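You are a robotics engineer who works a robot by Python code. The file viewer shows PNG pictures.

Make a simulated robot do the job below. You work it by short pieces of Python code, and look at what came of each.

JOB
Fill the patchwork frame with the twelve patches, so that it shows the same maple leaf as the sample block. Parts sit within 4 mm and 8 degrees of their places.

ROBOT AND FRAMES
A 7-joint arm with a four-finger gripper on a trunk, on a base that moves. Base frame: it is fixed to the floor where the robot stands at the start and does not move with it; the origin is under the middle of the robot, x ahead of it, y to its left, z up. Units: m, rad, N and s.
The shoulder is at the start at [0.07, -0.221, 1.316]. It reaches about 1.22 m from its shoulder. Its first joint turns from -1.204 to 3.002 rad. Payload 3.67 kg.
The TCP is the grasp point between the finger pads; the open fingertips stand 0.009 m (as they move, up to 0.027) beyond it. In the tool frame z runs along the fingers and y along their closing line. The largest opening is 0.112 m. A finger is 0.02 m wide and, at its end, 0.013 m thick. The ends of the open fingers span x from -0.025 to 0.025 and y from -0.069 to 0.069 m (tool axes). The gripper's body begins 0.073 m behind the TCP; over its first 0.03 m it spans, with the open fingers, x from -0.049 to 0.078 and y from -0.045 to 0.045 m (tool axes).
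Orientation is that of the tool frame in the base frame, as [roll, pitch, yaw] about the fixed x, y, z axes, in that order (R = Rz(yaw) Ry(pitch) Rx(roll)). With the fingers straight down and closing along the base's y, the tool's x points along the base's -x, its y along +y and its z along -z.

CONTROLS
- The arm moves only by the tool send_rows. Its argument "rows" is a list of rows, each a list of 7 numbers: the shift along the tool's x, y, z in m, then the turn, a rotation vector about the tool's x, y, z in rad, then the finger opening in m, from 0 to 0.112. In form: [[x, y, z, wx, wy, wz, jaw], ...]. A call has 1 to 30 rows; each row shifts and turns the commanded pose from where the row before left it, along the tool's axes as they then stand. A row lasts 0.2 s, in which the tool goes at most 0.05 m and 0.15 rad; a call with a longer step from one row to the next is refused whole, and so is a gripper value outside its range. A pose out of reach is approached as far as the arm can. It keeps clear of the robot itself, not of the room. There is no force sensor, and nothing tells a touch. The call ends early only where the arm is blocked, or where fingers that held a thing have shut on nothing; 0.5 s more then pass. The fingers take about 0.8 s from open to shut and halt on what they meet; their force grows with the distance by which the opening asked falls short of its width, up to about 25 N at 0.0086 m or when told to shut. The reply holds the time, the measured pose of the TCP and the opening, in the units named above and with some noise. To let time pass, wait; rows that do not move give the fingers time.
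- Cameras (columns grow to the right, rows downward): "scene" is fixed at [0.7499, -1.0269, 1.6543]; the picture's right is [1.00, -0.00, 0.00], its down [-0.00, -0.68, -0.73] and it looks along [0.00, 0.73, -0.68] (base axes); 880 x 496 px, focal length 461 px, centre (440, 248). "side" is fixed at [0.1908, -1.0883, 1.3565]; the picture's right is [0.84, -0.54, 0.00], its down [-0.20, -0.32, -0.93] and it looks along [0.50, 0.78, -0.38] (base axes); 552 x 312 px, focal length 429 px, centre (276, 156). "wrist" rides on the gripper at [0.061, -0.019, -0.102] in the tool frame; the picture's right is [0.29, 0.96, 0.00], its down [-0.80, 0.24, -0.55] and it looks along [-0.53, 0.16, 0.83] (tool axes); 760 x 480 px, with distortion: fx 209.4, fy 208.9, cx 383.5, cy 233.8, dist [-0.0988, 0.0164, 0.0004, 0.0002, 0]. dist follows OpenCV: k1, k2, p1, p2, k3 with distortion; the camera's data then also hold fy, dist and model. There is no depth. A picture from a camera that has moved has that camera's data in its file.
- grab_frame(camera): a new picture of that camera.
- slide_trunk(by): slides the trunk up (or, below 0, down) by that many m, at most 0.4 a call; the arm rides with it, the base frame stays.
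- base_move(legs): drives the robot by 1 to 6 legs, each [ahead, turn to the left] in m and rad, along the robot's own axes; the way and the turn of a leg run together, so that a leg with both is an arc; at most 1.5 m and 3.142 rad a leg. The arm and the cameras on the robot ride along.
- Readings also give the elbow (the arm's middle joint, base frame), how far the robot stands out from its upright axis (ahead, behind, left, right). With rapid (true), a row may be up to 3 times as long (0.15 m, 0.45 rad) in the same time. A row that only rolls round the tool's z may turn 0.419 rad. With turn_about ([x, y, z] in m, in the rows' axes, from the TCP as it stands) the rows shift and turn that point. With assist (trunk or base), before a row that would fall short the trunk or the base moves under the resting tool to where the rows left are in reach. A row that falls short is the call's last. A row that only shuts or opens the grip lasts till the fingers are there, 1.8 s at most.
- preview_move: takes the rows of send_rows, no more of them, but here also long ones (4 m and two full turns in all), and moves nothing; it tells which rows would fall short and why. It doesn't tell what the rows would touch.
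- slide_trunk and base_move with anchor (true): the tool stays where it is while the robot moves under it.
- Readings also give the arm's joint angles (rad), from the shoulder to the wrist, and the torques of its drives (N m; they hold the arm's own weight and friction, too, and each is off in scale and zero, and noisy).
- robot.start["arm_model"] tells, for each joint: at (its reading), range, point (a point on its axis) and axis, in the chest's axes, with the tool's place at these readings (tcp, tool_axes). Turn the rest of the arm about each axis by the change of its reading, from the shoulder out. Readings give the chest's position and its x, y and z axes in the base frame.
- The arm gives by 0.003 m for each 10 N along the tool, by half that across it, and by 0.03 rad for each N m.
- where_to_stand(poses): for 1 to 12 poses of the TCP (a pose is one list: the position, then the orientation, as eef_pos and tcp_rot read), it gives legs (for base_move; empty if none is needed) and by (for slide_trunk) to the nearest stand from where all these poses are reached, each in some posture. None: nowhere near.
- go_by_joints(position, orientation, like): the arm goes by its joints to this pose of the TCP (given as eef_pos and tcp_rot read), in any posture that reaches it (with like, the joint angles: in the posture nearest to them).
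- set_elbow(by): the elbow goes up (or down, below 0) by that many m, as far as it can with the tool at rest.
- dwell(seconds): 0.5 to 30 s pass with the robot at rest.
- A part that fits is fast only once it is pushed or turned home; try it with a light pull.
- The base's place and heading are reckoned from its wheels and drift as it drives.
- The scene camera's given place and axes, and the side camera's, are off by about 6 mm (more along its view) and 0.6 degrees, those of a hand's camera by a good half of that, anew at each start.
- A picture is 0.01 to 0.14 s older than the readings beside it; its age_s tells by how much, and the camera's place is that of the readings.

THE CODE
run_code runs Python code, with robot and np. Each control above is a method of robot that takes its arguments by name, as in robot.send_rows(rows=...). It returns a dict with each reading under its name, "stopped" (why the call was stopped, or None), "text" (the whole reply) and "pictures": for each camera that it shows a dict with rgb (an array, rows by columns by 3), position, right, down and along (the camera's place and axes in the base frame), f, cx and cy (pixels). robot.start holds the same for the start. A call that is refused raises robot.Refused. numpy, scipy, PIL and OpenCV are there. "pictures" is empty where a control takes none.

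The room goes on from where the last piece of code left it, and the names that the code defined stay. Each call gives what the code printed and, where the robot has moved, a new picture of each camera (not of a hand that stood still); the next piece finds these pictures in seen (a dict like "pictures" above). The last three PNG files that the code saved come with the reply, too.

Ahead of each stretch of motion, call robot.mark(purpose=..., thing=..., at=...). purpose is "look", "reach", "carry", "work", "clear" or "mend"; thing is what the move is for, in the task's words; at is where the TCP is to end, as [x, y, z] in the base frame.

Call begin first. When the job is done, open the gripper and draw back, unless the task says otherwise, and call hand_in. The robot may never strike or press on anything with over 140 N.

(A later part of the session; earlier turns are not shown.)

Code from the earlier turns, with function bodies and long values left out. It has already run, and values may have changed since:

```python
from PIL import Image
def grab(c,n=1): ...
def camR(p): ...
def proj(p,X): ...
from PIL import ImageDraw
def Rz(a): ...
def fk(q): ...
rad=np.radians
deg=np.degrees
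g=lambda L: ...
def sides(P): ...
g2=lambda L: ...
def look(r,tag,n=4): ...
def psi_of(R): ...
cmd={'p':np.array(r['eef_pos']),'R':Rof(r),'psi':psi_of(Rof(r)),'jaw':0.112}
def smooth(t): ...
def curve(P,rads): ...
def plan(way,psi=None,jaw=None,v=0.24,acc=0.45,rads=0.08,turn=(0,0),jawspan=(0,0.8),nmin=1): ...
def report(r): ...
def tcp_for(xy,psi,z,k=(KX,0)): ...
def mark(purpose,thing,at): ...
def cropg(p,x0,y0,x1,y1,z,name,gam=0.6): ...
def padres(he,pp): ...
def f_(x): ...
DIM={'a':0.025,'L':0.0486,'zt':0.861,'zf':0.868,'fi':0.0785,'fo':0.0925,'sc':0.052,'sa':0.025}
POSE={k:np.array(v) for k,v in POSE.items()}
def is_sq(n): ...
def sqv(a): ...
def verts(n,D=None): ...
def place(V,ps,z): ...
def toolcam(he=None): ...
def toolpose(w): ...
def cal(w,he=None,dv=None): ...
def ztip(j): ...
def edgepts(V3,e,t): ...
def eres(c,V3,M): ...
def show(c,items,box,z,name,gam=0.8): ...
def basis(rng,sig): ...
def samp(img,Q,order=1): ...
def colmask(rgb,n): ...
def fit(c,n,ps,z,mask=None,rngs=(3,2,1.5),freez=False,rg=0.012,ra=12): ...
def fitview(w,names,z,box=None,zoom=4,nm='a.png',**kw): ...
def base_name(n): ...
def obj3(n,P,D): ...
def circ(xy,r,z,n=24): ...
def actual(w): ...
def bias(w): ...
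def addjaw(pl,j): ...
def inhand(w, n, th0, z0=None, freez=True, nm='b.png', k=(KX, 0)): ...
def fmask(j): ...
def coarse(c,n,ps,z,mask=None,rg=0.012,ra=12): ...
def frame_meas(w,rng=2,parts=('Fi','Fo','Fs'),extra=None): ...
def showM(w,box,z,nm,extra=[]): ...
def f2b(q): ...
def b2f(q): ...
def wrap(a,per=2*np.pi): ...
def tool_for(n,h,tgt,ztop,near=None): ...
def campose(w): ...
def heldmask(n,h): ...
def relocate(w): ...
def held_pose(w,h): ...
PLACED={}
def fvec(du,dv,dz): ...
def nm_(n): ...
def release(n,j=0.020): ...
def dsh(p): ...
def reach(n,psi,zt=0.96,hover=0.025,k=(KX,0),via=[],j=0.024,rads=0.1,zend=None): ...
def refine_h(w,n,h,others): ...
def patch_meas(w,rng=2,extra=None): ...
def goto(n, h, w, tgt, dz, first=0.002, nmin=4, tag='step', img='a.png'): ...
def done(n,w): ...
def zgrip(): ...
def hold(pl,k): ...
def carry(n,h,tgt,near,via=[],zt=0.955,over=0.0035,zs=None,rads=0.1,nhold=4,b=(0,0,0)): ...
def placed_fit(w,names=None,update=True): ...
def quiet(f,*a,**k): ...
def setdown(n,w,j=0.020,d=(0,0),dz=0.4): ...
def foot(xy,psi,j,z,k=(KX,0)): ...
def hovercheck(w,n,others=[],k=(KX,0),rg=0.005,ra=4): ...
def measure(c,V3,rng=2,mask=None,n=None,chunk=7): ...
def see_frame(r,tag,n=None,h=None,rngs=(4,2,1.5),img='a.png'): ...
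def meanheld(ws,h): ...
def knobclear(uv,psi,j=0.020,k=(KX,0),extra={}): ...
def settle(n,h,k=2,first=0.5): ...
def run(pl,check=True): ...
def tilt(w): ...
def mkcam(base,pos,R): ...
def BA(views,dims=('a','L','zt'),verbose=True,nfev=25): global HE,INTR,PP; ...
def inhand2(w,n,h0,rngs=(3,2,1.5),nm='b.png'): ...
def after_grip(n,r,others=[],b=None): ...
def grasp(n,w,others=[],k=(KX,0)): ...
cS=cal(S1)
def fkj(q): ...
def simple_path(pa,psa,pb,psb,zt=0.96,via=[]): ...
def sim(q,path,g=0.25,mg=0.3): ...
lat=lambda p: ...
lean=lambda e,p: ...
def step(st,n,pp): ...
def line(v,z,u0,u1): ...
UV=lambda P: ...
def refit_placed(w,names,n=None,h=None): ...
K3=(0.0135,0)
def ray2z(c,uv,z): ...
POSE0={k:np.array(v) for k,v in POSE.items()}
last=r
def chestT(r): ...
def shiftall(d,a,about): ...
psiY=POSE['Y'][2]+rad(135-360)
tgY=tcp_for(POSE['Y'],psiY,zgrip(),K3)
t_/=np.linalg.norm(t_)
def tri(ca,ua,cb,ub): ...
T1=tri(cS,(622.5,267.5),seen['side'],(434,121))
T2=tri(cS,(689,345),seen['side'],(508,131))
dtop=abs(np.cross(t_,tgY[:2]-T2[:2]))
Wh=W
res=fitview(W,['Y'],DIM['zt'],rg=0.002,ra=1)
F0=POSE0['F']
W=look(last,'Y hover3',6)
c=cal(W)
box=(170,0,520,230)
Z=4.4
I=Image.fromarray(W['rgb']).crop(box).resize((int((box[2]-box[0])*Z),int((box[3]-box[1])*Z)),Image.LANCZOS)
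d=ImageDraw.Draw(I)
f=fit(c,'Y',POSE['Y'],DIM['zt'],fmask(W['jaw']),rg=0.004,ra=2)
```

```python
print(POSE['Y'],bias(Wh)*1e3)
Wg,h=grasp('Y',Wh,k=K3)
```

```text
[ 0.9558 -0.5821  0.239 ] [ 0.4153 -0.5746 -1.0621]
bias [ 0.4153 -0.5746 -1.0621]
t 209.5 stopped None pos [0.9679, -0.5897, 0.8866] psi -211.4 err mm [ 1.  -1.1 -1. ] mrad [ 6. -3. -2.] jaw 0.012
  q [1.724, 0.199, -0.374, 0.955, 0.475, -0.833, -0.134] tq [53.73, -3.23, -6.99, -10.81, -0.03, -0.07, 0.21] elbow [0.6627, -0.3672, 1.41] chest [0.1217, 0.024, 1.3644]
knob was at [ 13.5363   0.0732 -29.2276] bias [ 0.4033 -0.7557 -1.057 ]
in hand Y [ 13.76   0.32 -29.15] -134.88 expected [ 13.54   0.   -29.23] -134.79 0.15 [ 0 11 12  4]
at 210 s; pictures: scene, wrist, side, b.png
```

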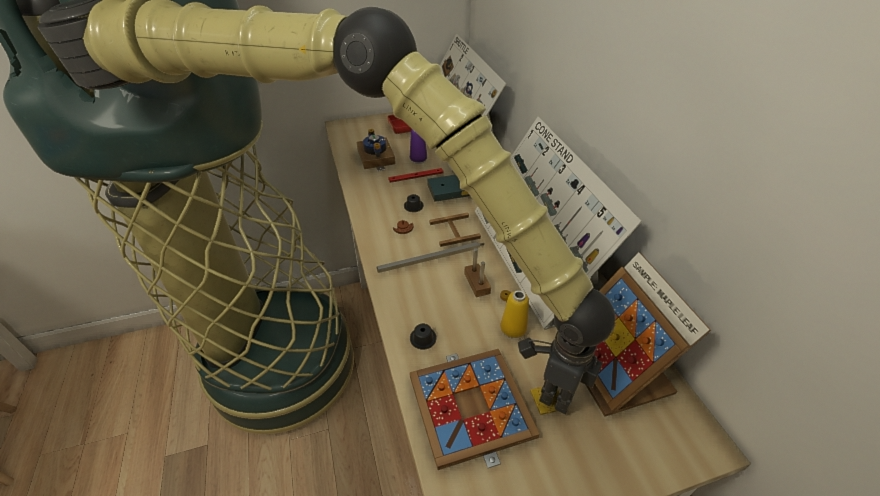

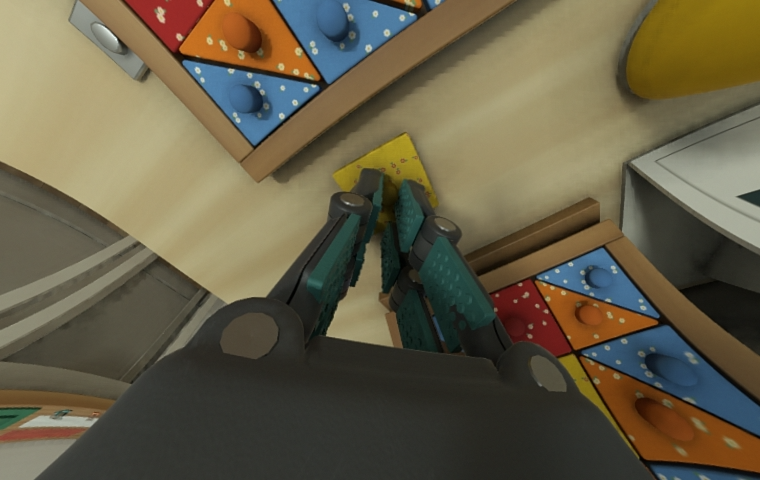

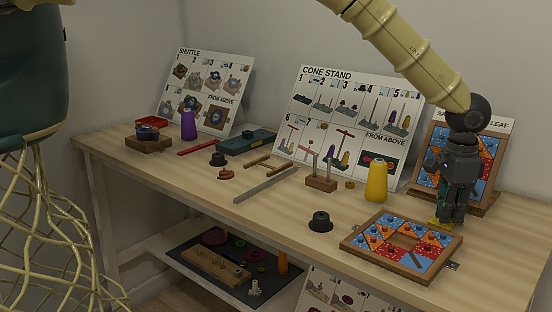

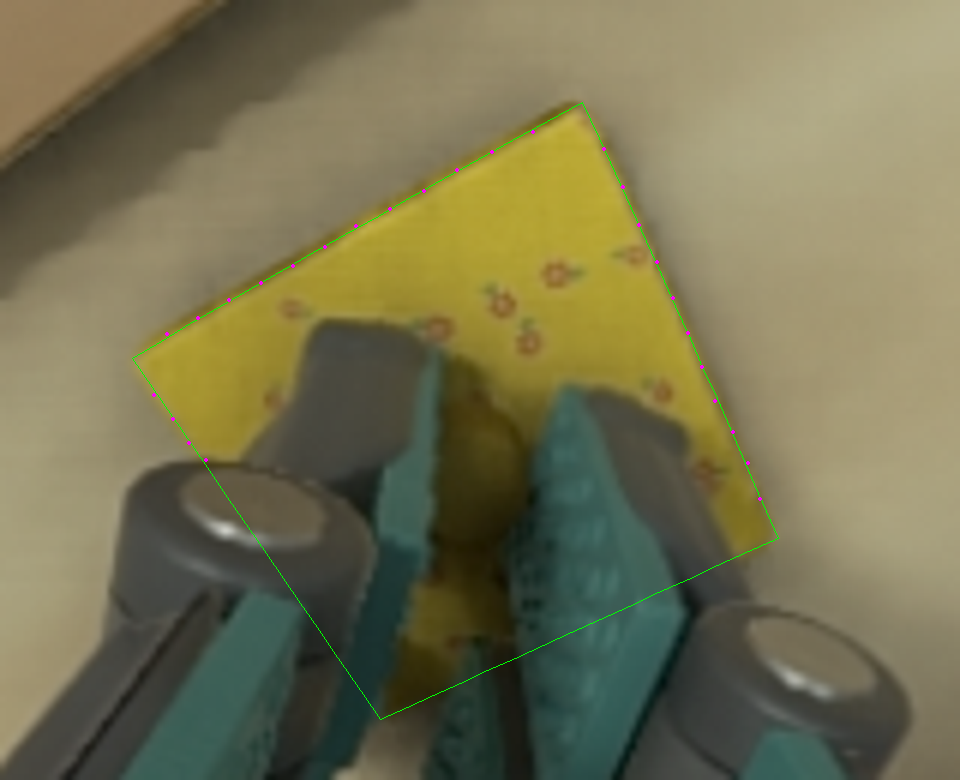

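```python
TGY=(0.5,0.0,0)
W,h2=carry('Y',h,TGY,rad(-208),zt=0.945,over=0.0035,nhold=3,b=(0.3,-0.2,-1.0))
refit_placed(W,['O3'],'Y',h)
```

```text
9 rows
t 212.2 stopped None pos [0.8236, -0.6013, 0.9035] psi -207.8 err mm [ 1.1 -1.1 -1.6] mrad [ 3. -0. -3.] jaw 0.012
  q [1.948, 0.271, -0.351, 1.436, 0.452, -0.553, -0.377] tq [48.04, -7.58, -6.35, -7.85, 0.12, -0.01, 0.11] elbow [0.6299, -0.3993, 1.5156] chest [0.1217, 0.0238, 1.366]
[3.84, -3.665]
 dv [-0.4  1.3 -0.3 -5.9  1.3  1.4] bias [ 0.02  0.11 -1.48] {'Fi': (54, 0.21), 'Fo': (48, 0.32), 'Fs': (41, 0.23), 'R1@': (13, 0.09), 'R2@': (45, 0.07), 'B1@': (36, 0.46), 'O2@': (44, 0.1), 'BS@': (29, 0.12), 'B4@': (39, 0.14), 'O4@': (3, 0.21), 'O3@': (32, 0.35)} chest z [0.0002, -0.0006, 1.0]
 held at [-0.15 -0.12] angle -0.08 top over final 9.21 mm
in hand Y [ 13.89   0.5  -28.86] -134.8 expected [ 13.76   0.32 -29.15] -134.88 0.24 [ 0 11 10  4]
   O3 [ 8.84 44.08] -44.84 was [ 8.88 44.13] -44.84 [10 14  4]
at 212 s; pictures: scene, wrist, side, a.png
```

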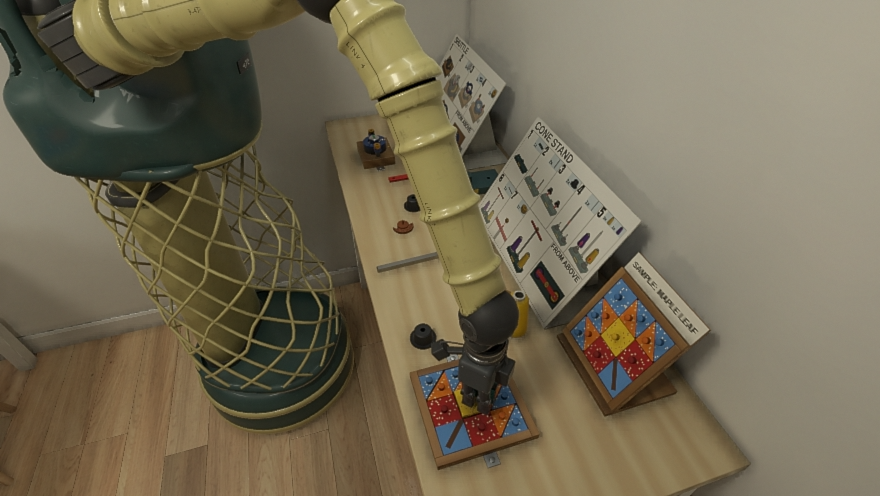

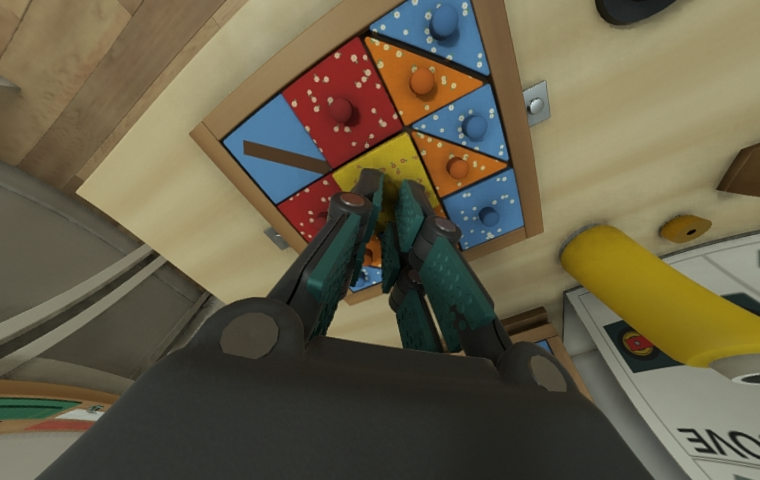

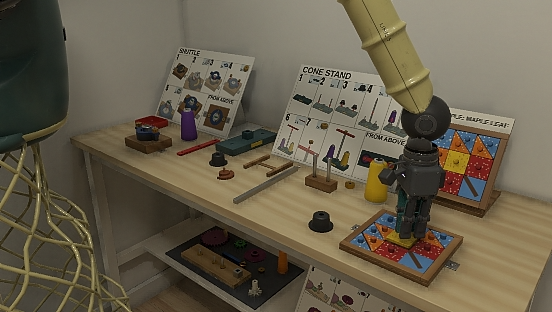

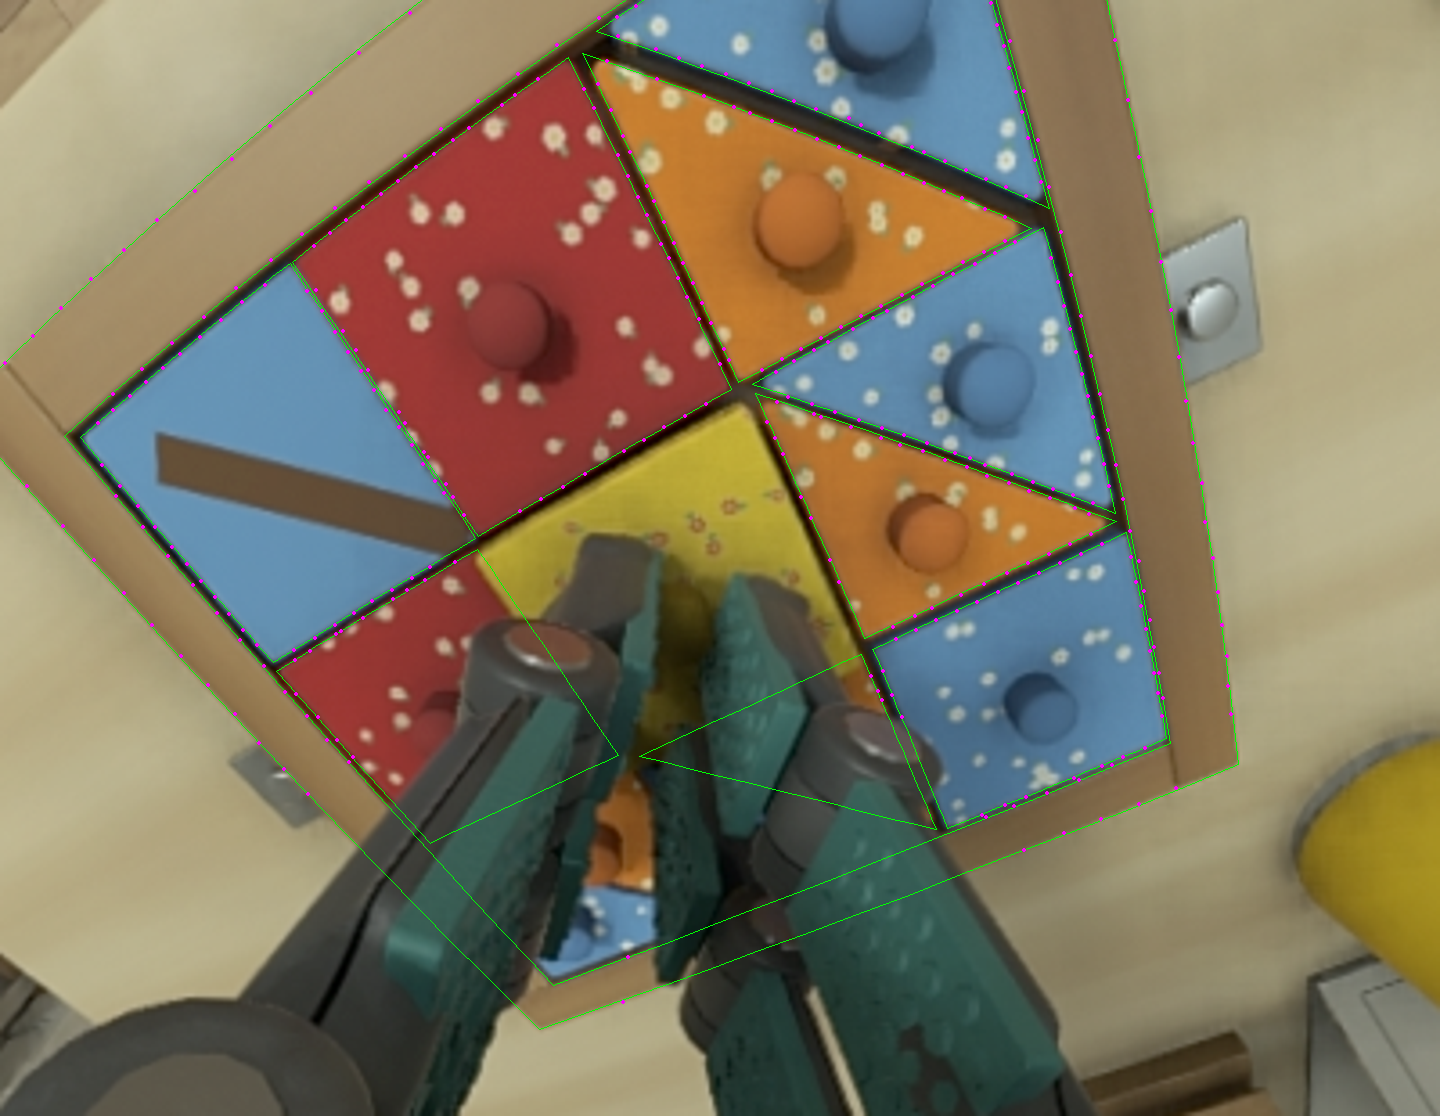

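```python
h=(h+h2)/2
mh=meanheld([W],h)
W=goto('Y',h,mh,(0.4,0.0,0),0.4,first=0.002,tag='in',nmin=6)
h3=inhand2(W,'Y',h,rngs=(2,1.5),nm=None)
```

```text
mean held [-0.26 -0.14] -0.04 9.35 mean bias [ 0.02  0.11 -1.48]
move [0.66 0.14] -8.95 turn 0.04
t 213.9 stopped None pos [0.8233, -0.6011, 0.8945] psi -207.7 err mm [ 0.2 -1.2 -1.6] mrad [ 5. -1. -4.] jaw 0.012
  q [1.934, 0.274, -0.344, 1.428, 0.454, -0.548, -0.377] tq [47.13, -6.68, -6.63, -7.25, 0.05, 0.09, -0.07] elbow [0.6311, -0.3996, 1.5072] chest [0.1216, 0.0239, 1.366]
 dv [-0.2  1.   0.3 -5.4  1.   1.8] bias [-0.49  0.03 -1.43] {'Fi': (51, 0.31), 'Fo': (46, 0.34), 'Fs': (44, 0.24), 'R1@': (12, 0.09), 'R2@': (39, 0.09), 'B1@': (34, 0.62), 'B2@': (3, 0.07), 'O2@': (47, 0.1), 'BS@': (30, 0.28), 'B4@': (42, 0.17), 'O3@': (34, 0.11)} chest z [0.0001, -0.0005, 1.0]
 held at [-0.07  0.15] angle -0.08 top over final 0.46 mm
 miss (u,v,z,angle) [-0.47  0.15  0.06 -0.08]
in hand Y [ 13.67   0.38 -28.79] -134.96 expected [ 13.83   0.41 -29.01] -134.84 0.18 [ 0 11 12  4]
at 214 s; pictures: scene, wrist, side, a.png
```

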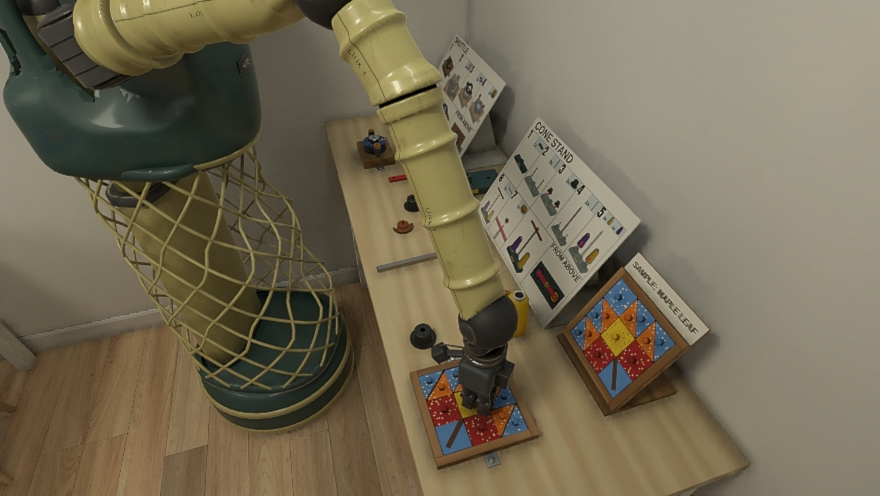

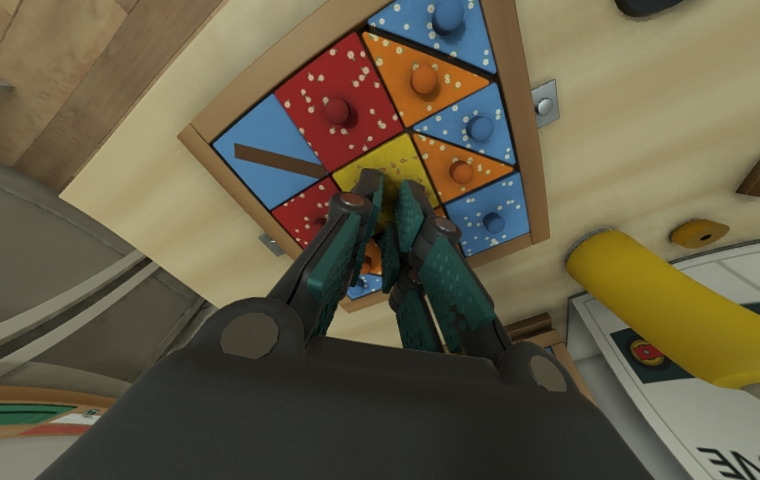

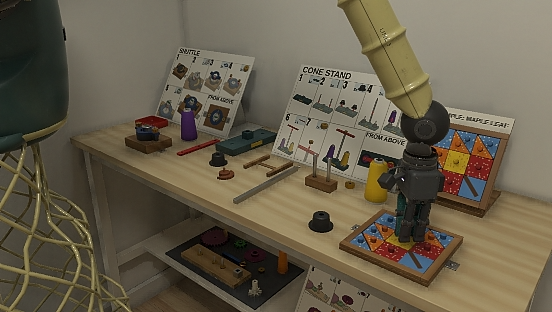

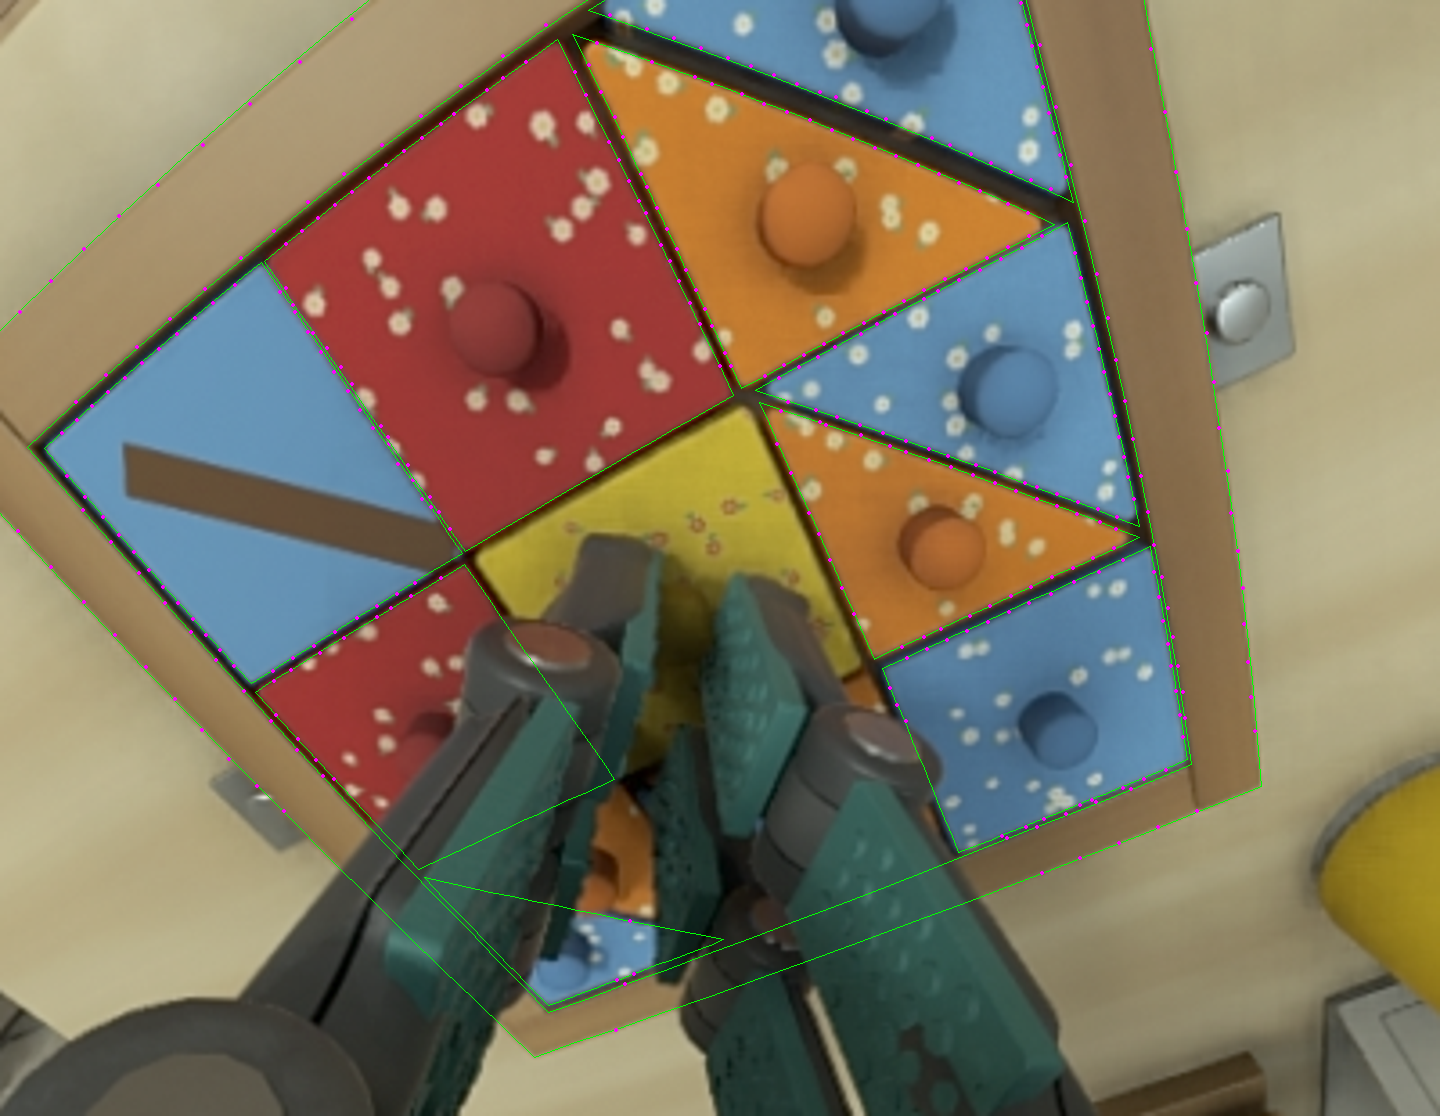

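```python
setdown('Y',W,j=0.018)
end=np.array([0.80,-0.59,1.06]); mark('clear','patchwork frame',end)
pl=plan([np.r_[cmd['p'][:2],0.98],end],jaw=0.10,jawspan=(0.2,0.95),rads=0.04,acc=0.3)
print([(round(float(s_['p'][2]),3),round(s_['jaw'],3)) for s_ in pl[1]])
r=run(pl)
Wf=look(r,'final',8); Sf=grab('scene',8); Df=grab('side',8)
Image.fromarray(Wf['rgb']).crop((260,50,520,260)).resize((1300,1050),Image.LANCZOS).save('a.png')
Image.fromarray(Sf['rgb']).crop((395,240,725,480)).resize((1485,1080),Image.LANCZOS).save('b.png')
Image.fromarray(Df['rgb']).crop((325,95,525,295)).resize((1100,1100),Image.LANCZOS).save('c.png')
```

```text
t 214.4 stopped None pos [0.8226, -0.5996, 0.894] psi -207.7 err mm [-0.5  0.3 -2.1] mrad [ 6. -2. -5.] jaw 0.0177
  q [1.932, 0.274, -0.342, 1.426, 0.454, -0.548, -0.377] tq [48.09, -7.29, -7.2, -8.02, 0.06, 0.16, -0.06] elbow [0.6301, -0.3983, 1.5071] chest [0.1219, 0.0237, 1.366]
[(0.901, 0.018), (0.917, 0.018), (0.943, 0.027), (0.98, 0.051), (1.015, 0.075), (1.04, 0.092), (1.055, 0.1), (1.06, 0.1)]
t 216.3 stopped None pos [0.8002, -0.5908, 1.0583] psi -207.7 err mm [ 0.2 -0.8 -1.7] mrad [ 3. -2. -4.] jaw 0.1005
  q [2.211, 0.192, -0.456, 1.614, 0.433, -0.649, -0.387] tq [43.96, -10.91, -7.62, -9.03, -0.04, 0.02, 0.06] elbow [0.5869, -0.3566, 1.6433] chest [0.1216, 0.0238, 1.3661]
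at 216 s; pictures: scene, wrist, side, a.png, b.png, c.png
```

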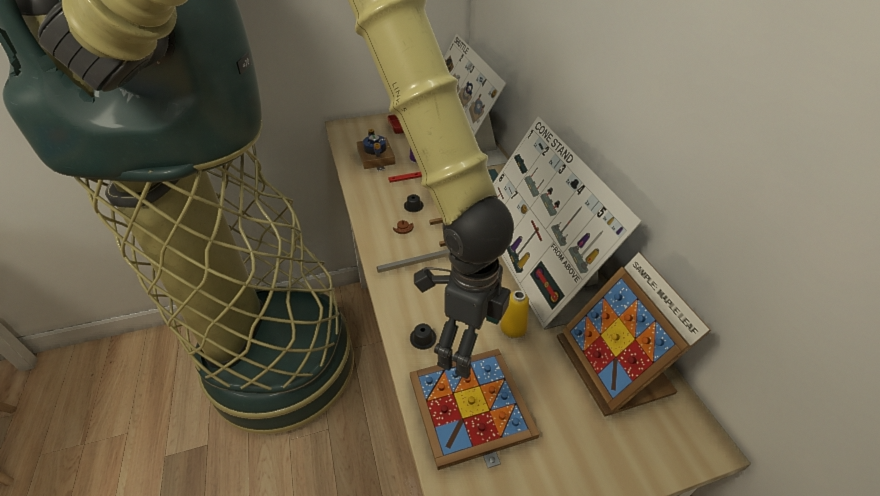

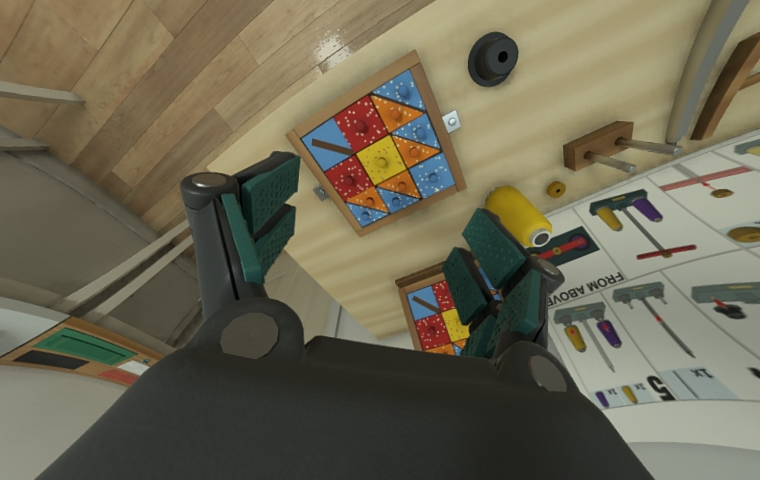

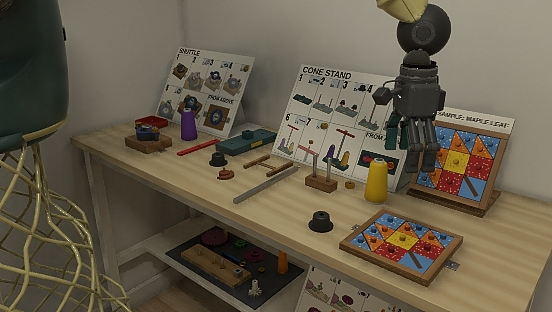

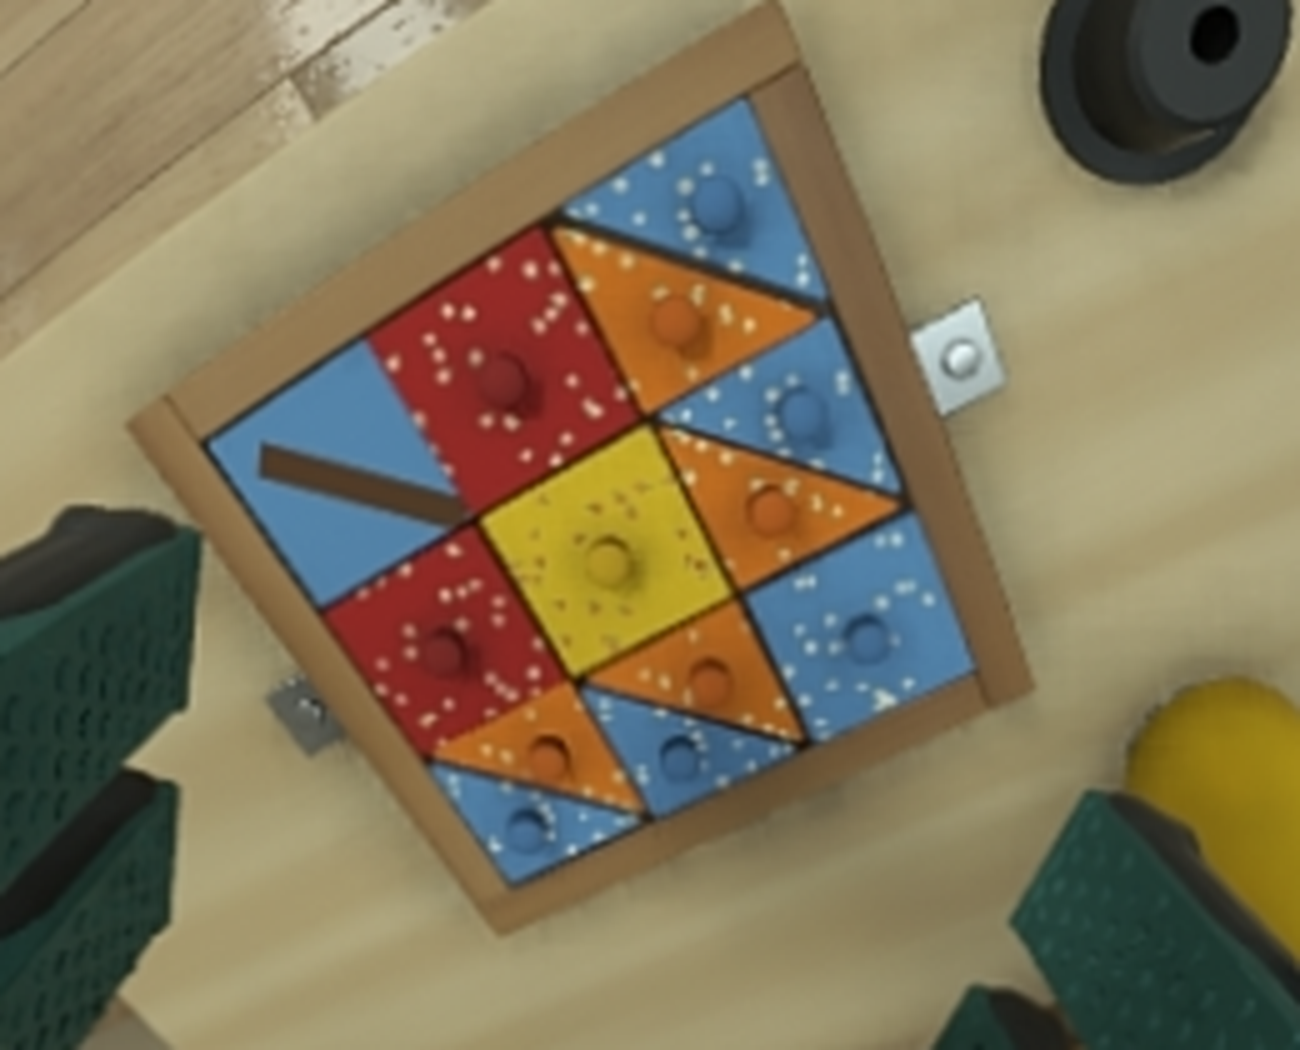

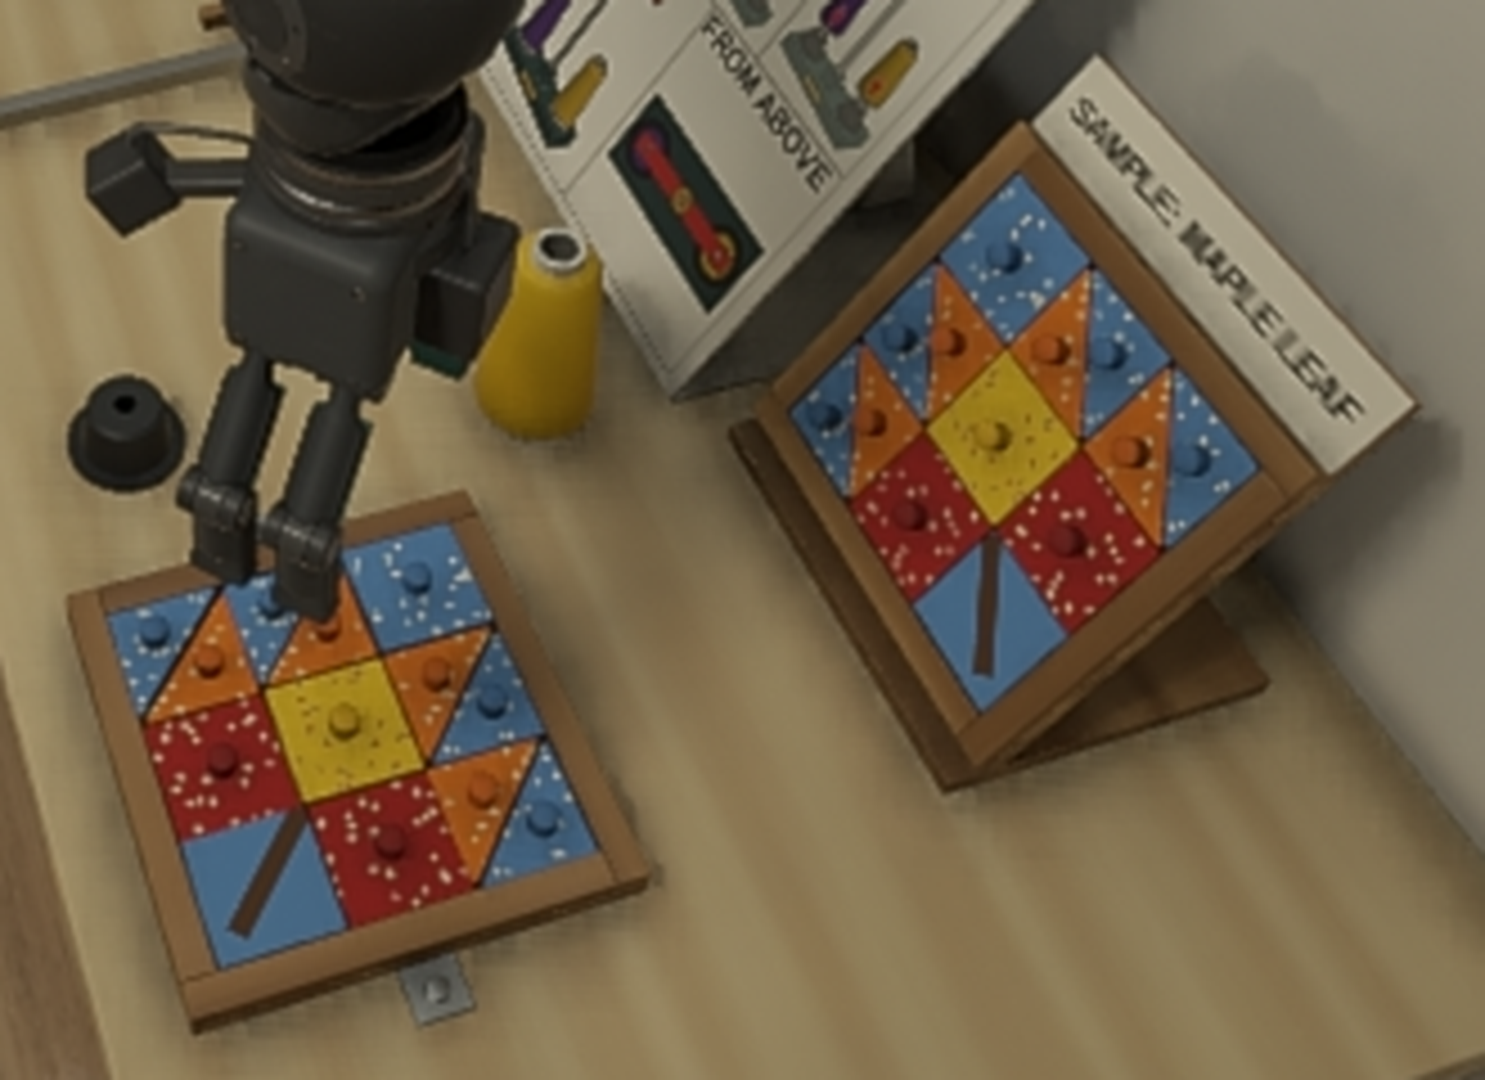

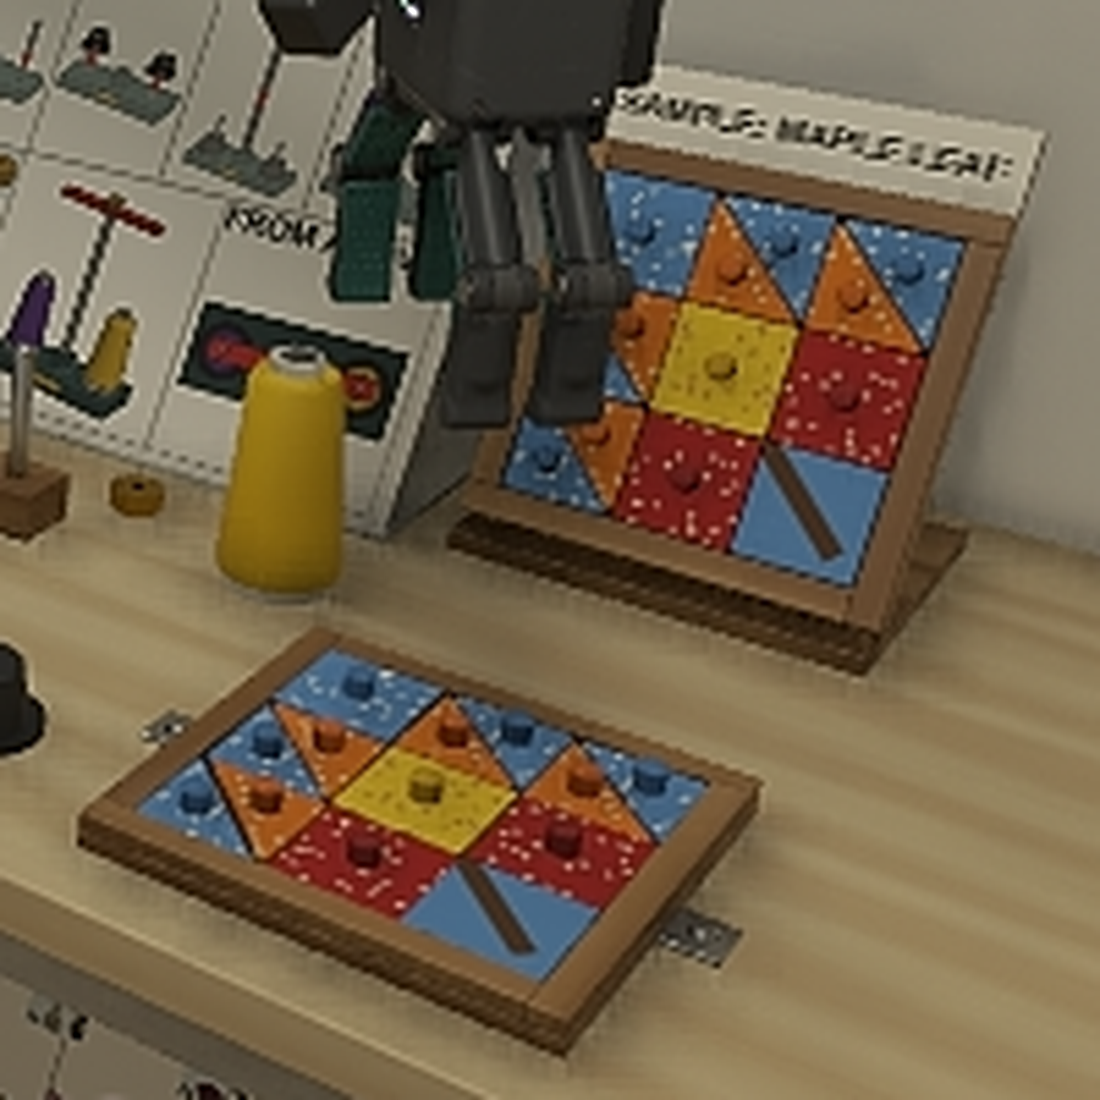

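```python
s=52.0; e=s/6
NOMI={'R1':(0,-s,0),'R2':(-s,0,0),'Y':(0,0,0),'BS':(s,s,0),'B1':(-s-e,s+e,135),'O2':(-s+e,s-e,-45),'B4':(-e,s+e,135),'O3':(e,s-e,-45),'B2':(s+e,-s-e,-45),'O1':(s-e,-s+e,135),'B3':(s+e,-e,-45),'O4':(s-e,e,135)}
Wf['M']={}
for rn in (2,1.5,1.5):
    c=cal(Wf)
    for n in ['Fo','Fs']+[k+'@' for k in PLACED]:
        M=measure(c,obj3(n,POSE,DIM),rn,None,n.rstrip('@'))
        if M is not None: Wf['M'][n]=M
    relocate(Wf)
print(Wf['dv']*1e3,{k:round(float(np.median(np.abs(eres(cal(Wf),obj3(k,POSE,DIM),M)))),2) for k,M in Wf['M'].items()})
c=cal(Wf)
for n,t in NOMI.items():
    f=fit(c,n,POSE[n+'@'],DIM['zp'],None,rg=0.002,ra=2); q=b2f(f[0][:3])
    print(n,(q[:2]*1e3).round(1),'off %.1f mm %.1f deg'%(np.hypot(*(q[:2]*1e3-t[:2])),deg(wrap(q[2]-rad(t[2]),np.pi/2 if is_sq(n) else 2*np.pi))),'(close-up: %.1f mm)'%np.hypot(*(PLACED[n][:2]*1e3-t[:2])))
a=robot.start['pictures']['scene']['rgb']; b=Sf['rgb']
I=Image.new('RGB',(1760,980)); I.paste(Image.fromarray(a).crop((310,6,750,496)).resize((880,980),Image.LANCZOS),(0,0)); I.paste(Image.fromarray(b).crop((310,6,750,496)).resize((880,980),Image.LANCZOS),(880,0)); I.save('a.png')
a=robot.start['pictures']['side']['rgb']; b=Df['rgb']
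Image.fromarray(np.concatenate([a,b],0)).resize((1104,1248),Image.LANCZOS).save('b.png')
```

```text
[ -0.1056   3.4894   0.1976 -15.4217  -0.8473   2.0039] {'Fo': 0.29, 'Fs': 0.1, 'R1@': 0.2, 'R2@': 0.11, 'B1@': 0.1, 'B2@': 0.1, 'O1@': 0.2, 'O2@': 0.1, 'B3@': 0.11, 'BS@': 0.1, 'B4@': 0.19, 'O4@': 0.11, 'O3@': 0.1, 'Y@': 0.2}
R1 [  0.7 -53. ] off 1.2 mm 0.0 deg (close-up: 0.9 mm)
R2 [-52.1  -1. ] off 1.0 mm 0.5 deg (close-up: 1.0 mm)
Y [0.3 0.1] off 0.3 mm -0.6 deg (close-up: 0.2 mm)
BS [53.2 53.4] off 1.8 mm 0.1 deg (close-up: 1.9 mm)
B1 [-61.5  62.2] off 1.7 mm 0.1 deg (close-up: 1.8 mm)
O2 [-43.8  42.6] off 0.9 mm -0.3 deg (close-up: 0.9 mm)
B4 [-9.6 60.7] off 1.0 mm 0.6 deg (close-up: 1.0 mm)
O3 [ 8.8 43.9] off 0.5 mm -0.0 deg (close-up: 0.8 mm)
B2 [ 61.1 -62.1] off 1.5 mm 0.3 deg (close-up: 1.3 mm)
O1 [ 42.4 -43.9] off 1.1 mm -0.3 deg (close-up: 0.8 mm)
B3 [61.7 -9.2] off 1.2 mm -0.1 deg (close-up: 1.3 mm)
O4 [44.1  9.2] off 0.9 mm 0.2 deg (close-up: 1.3 mm)
at 216 s; pictures: a.png, b.png
```

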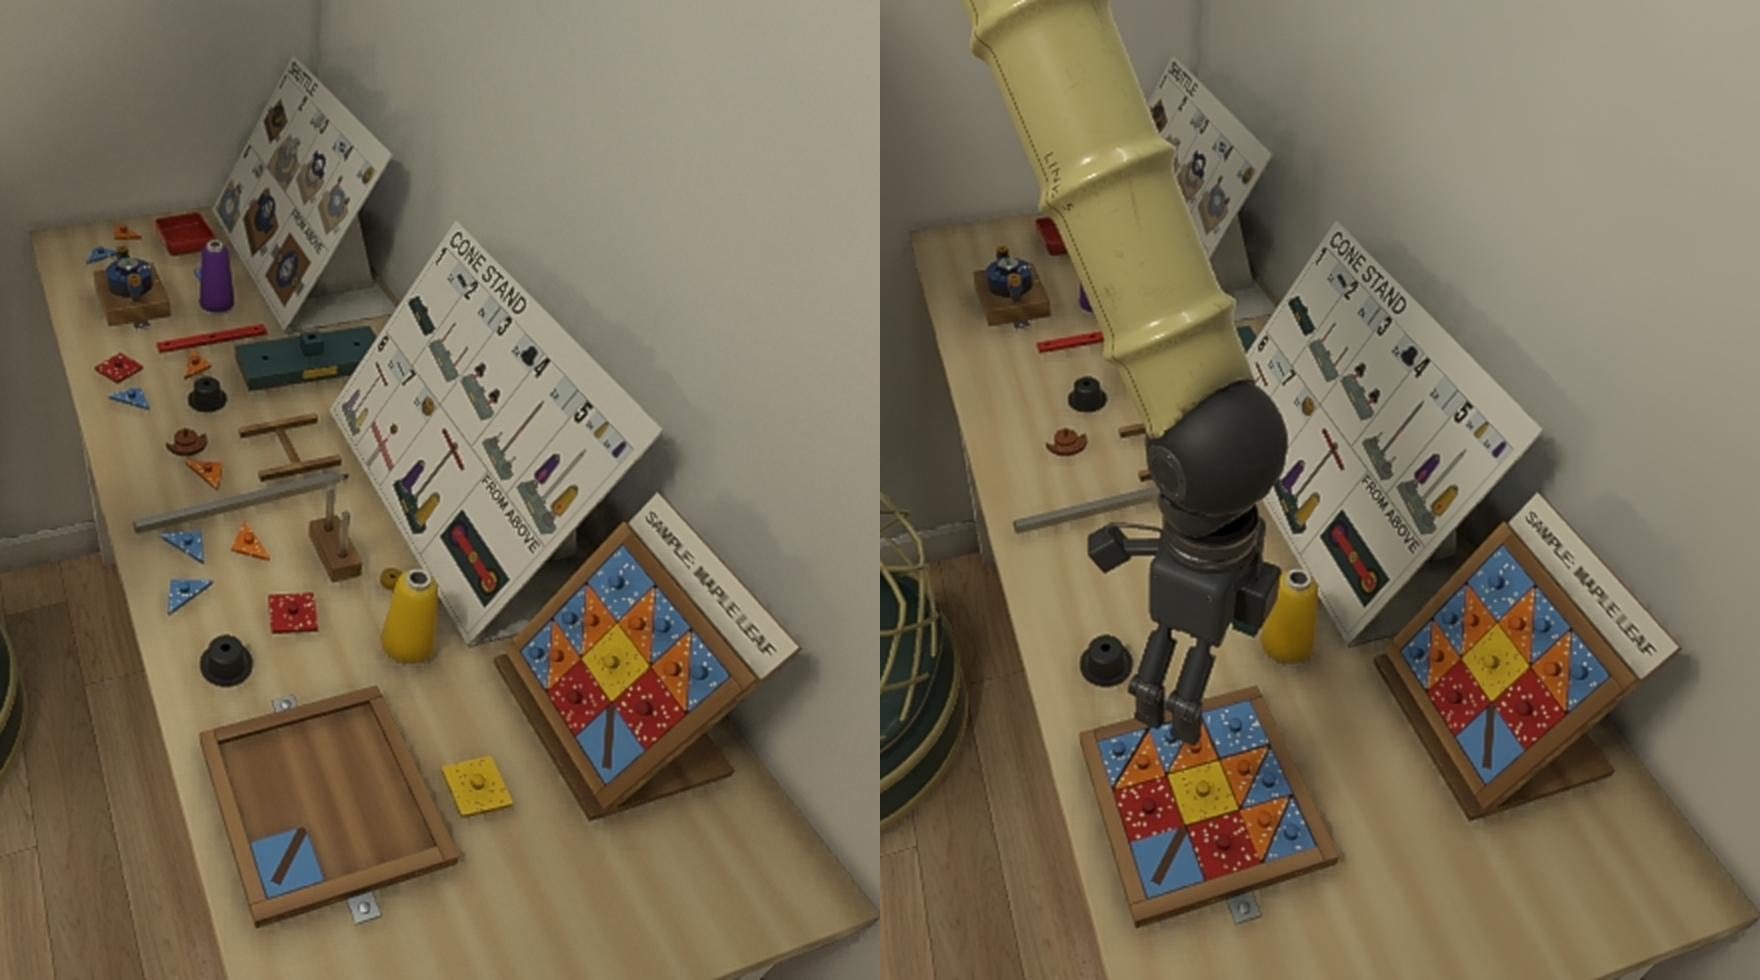

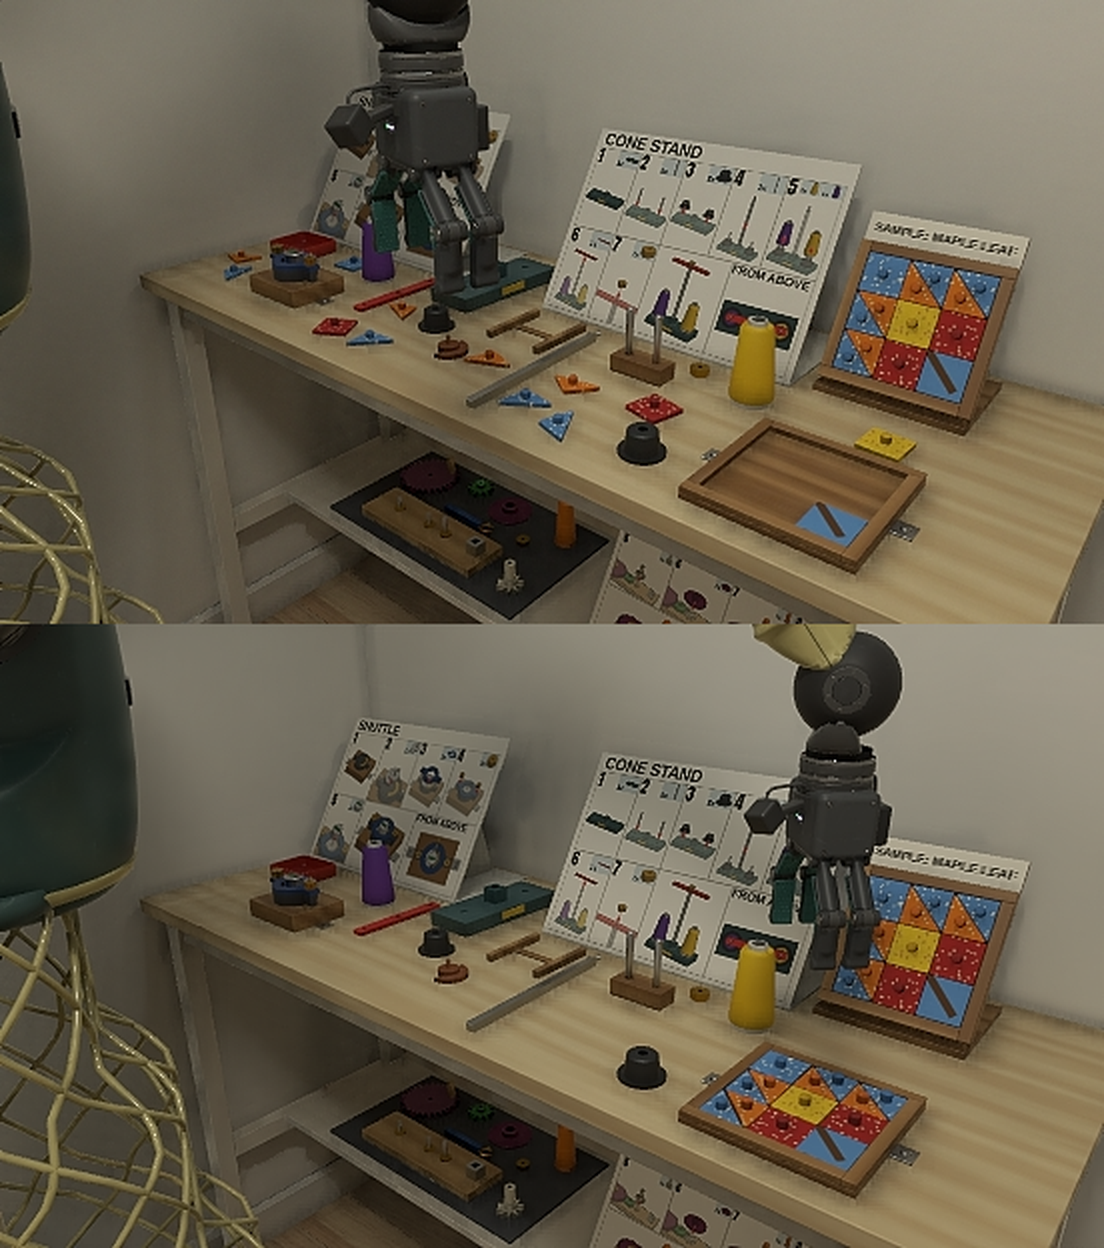

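Request:
hand_in()

```text
Handed in.
```

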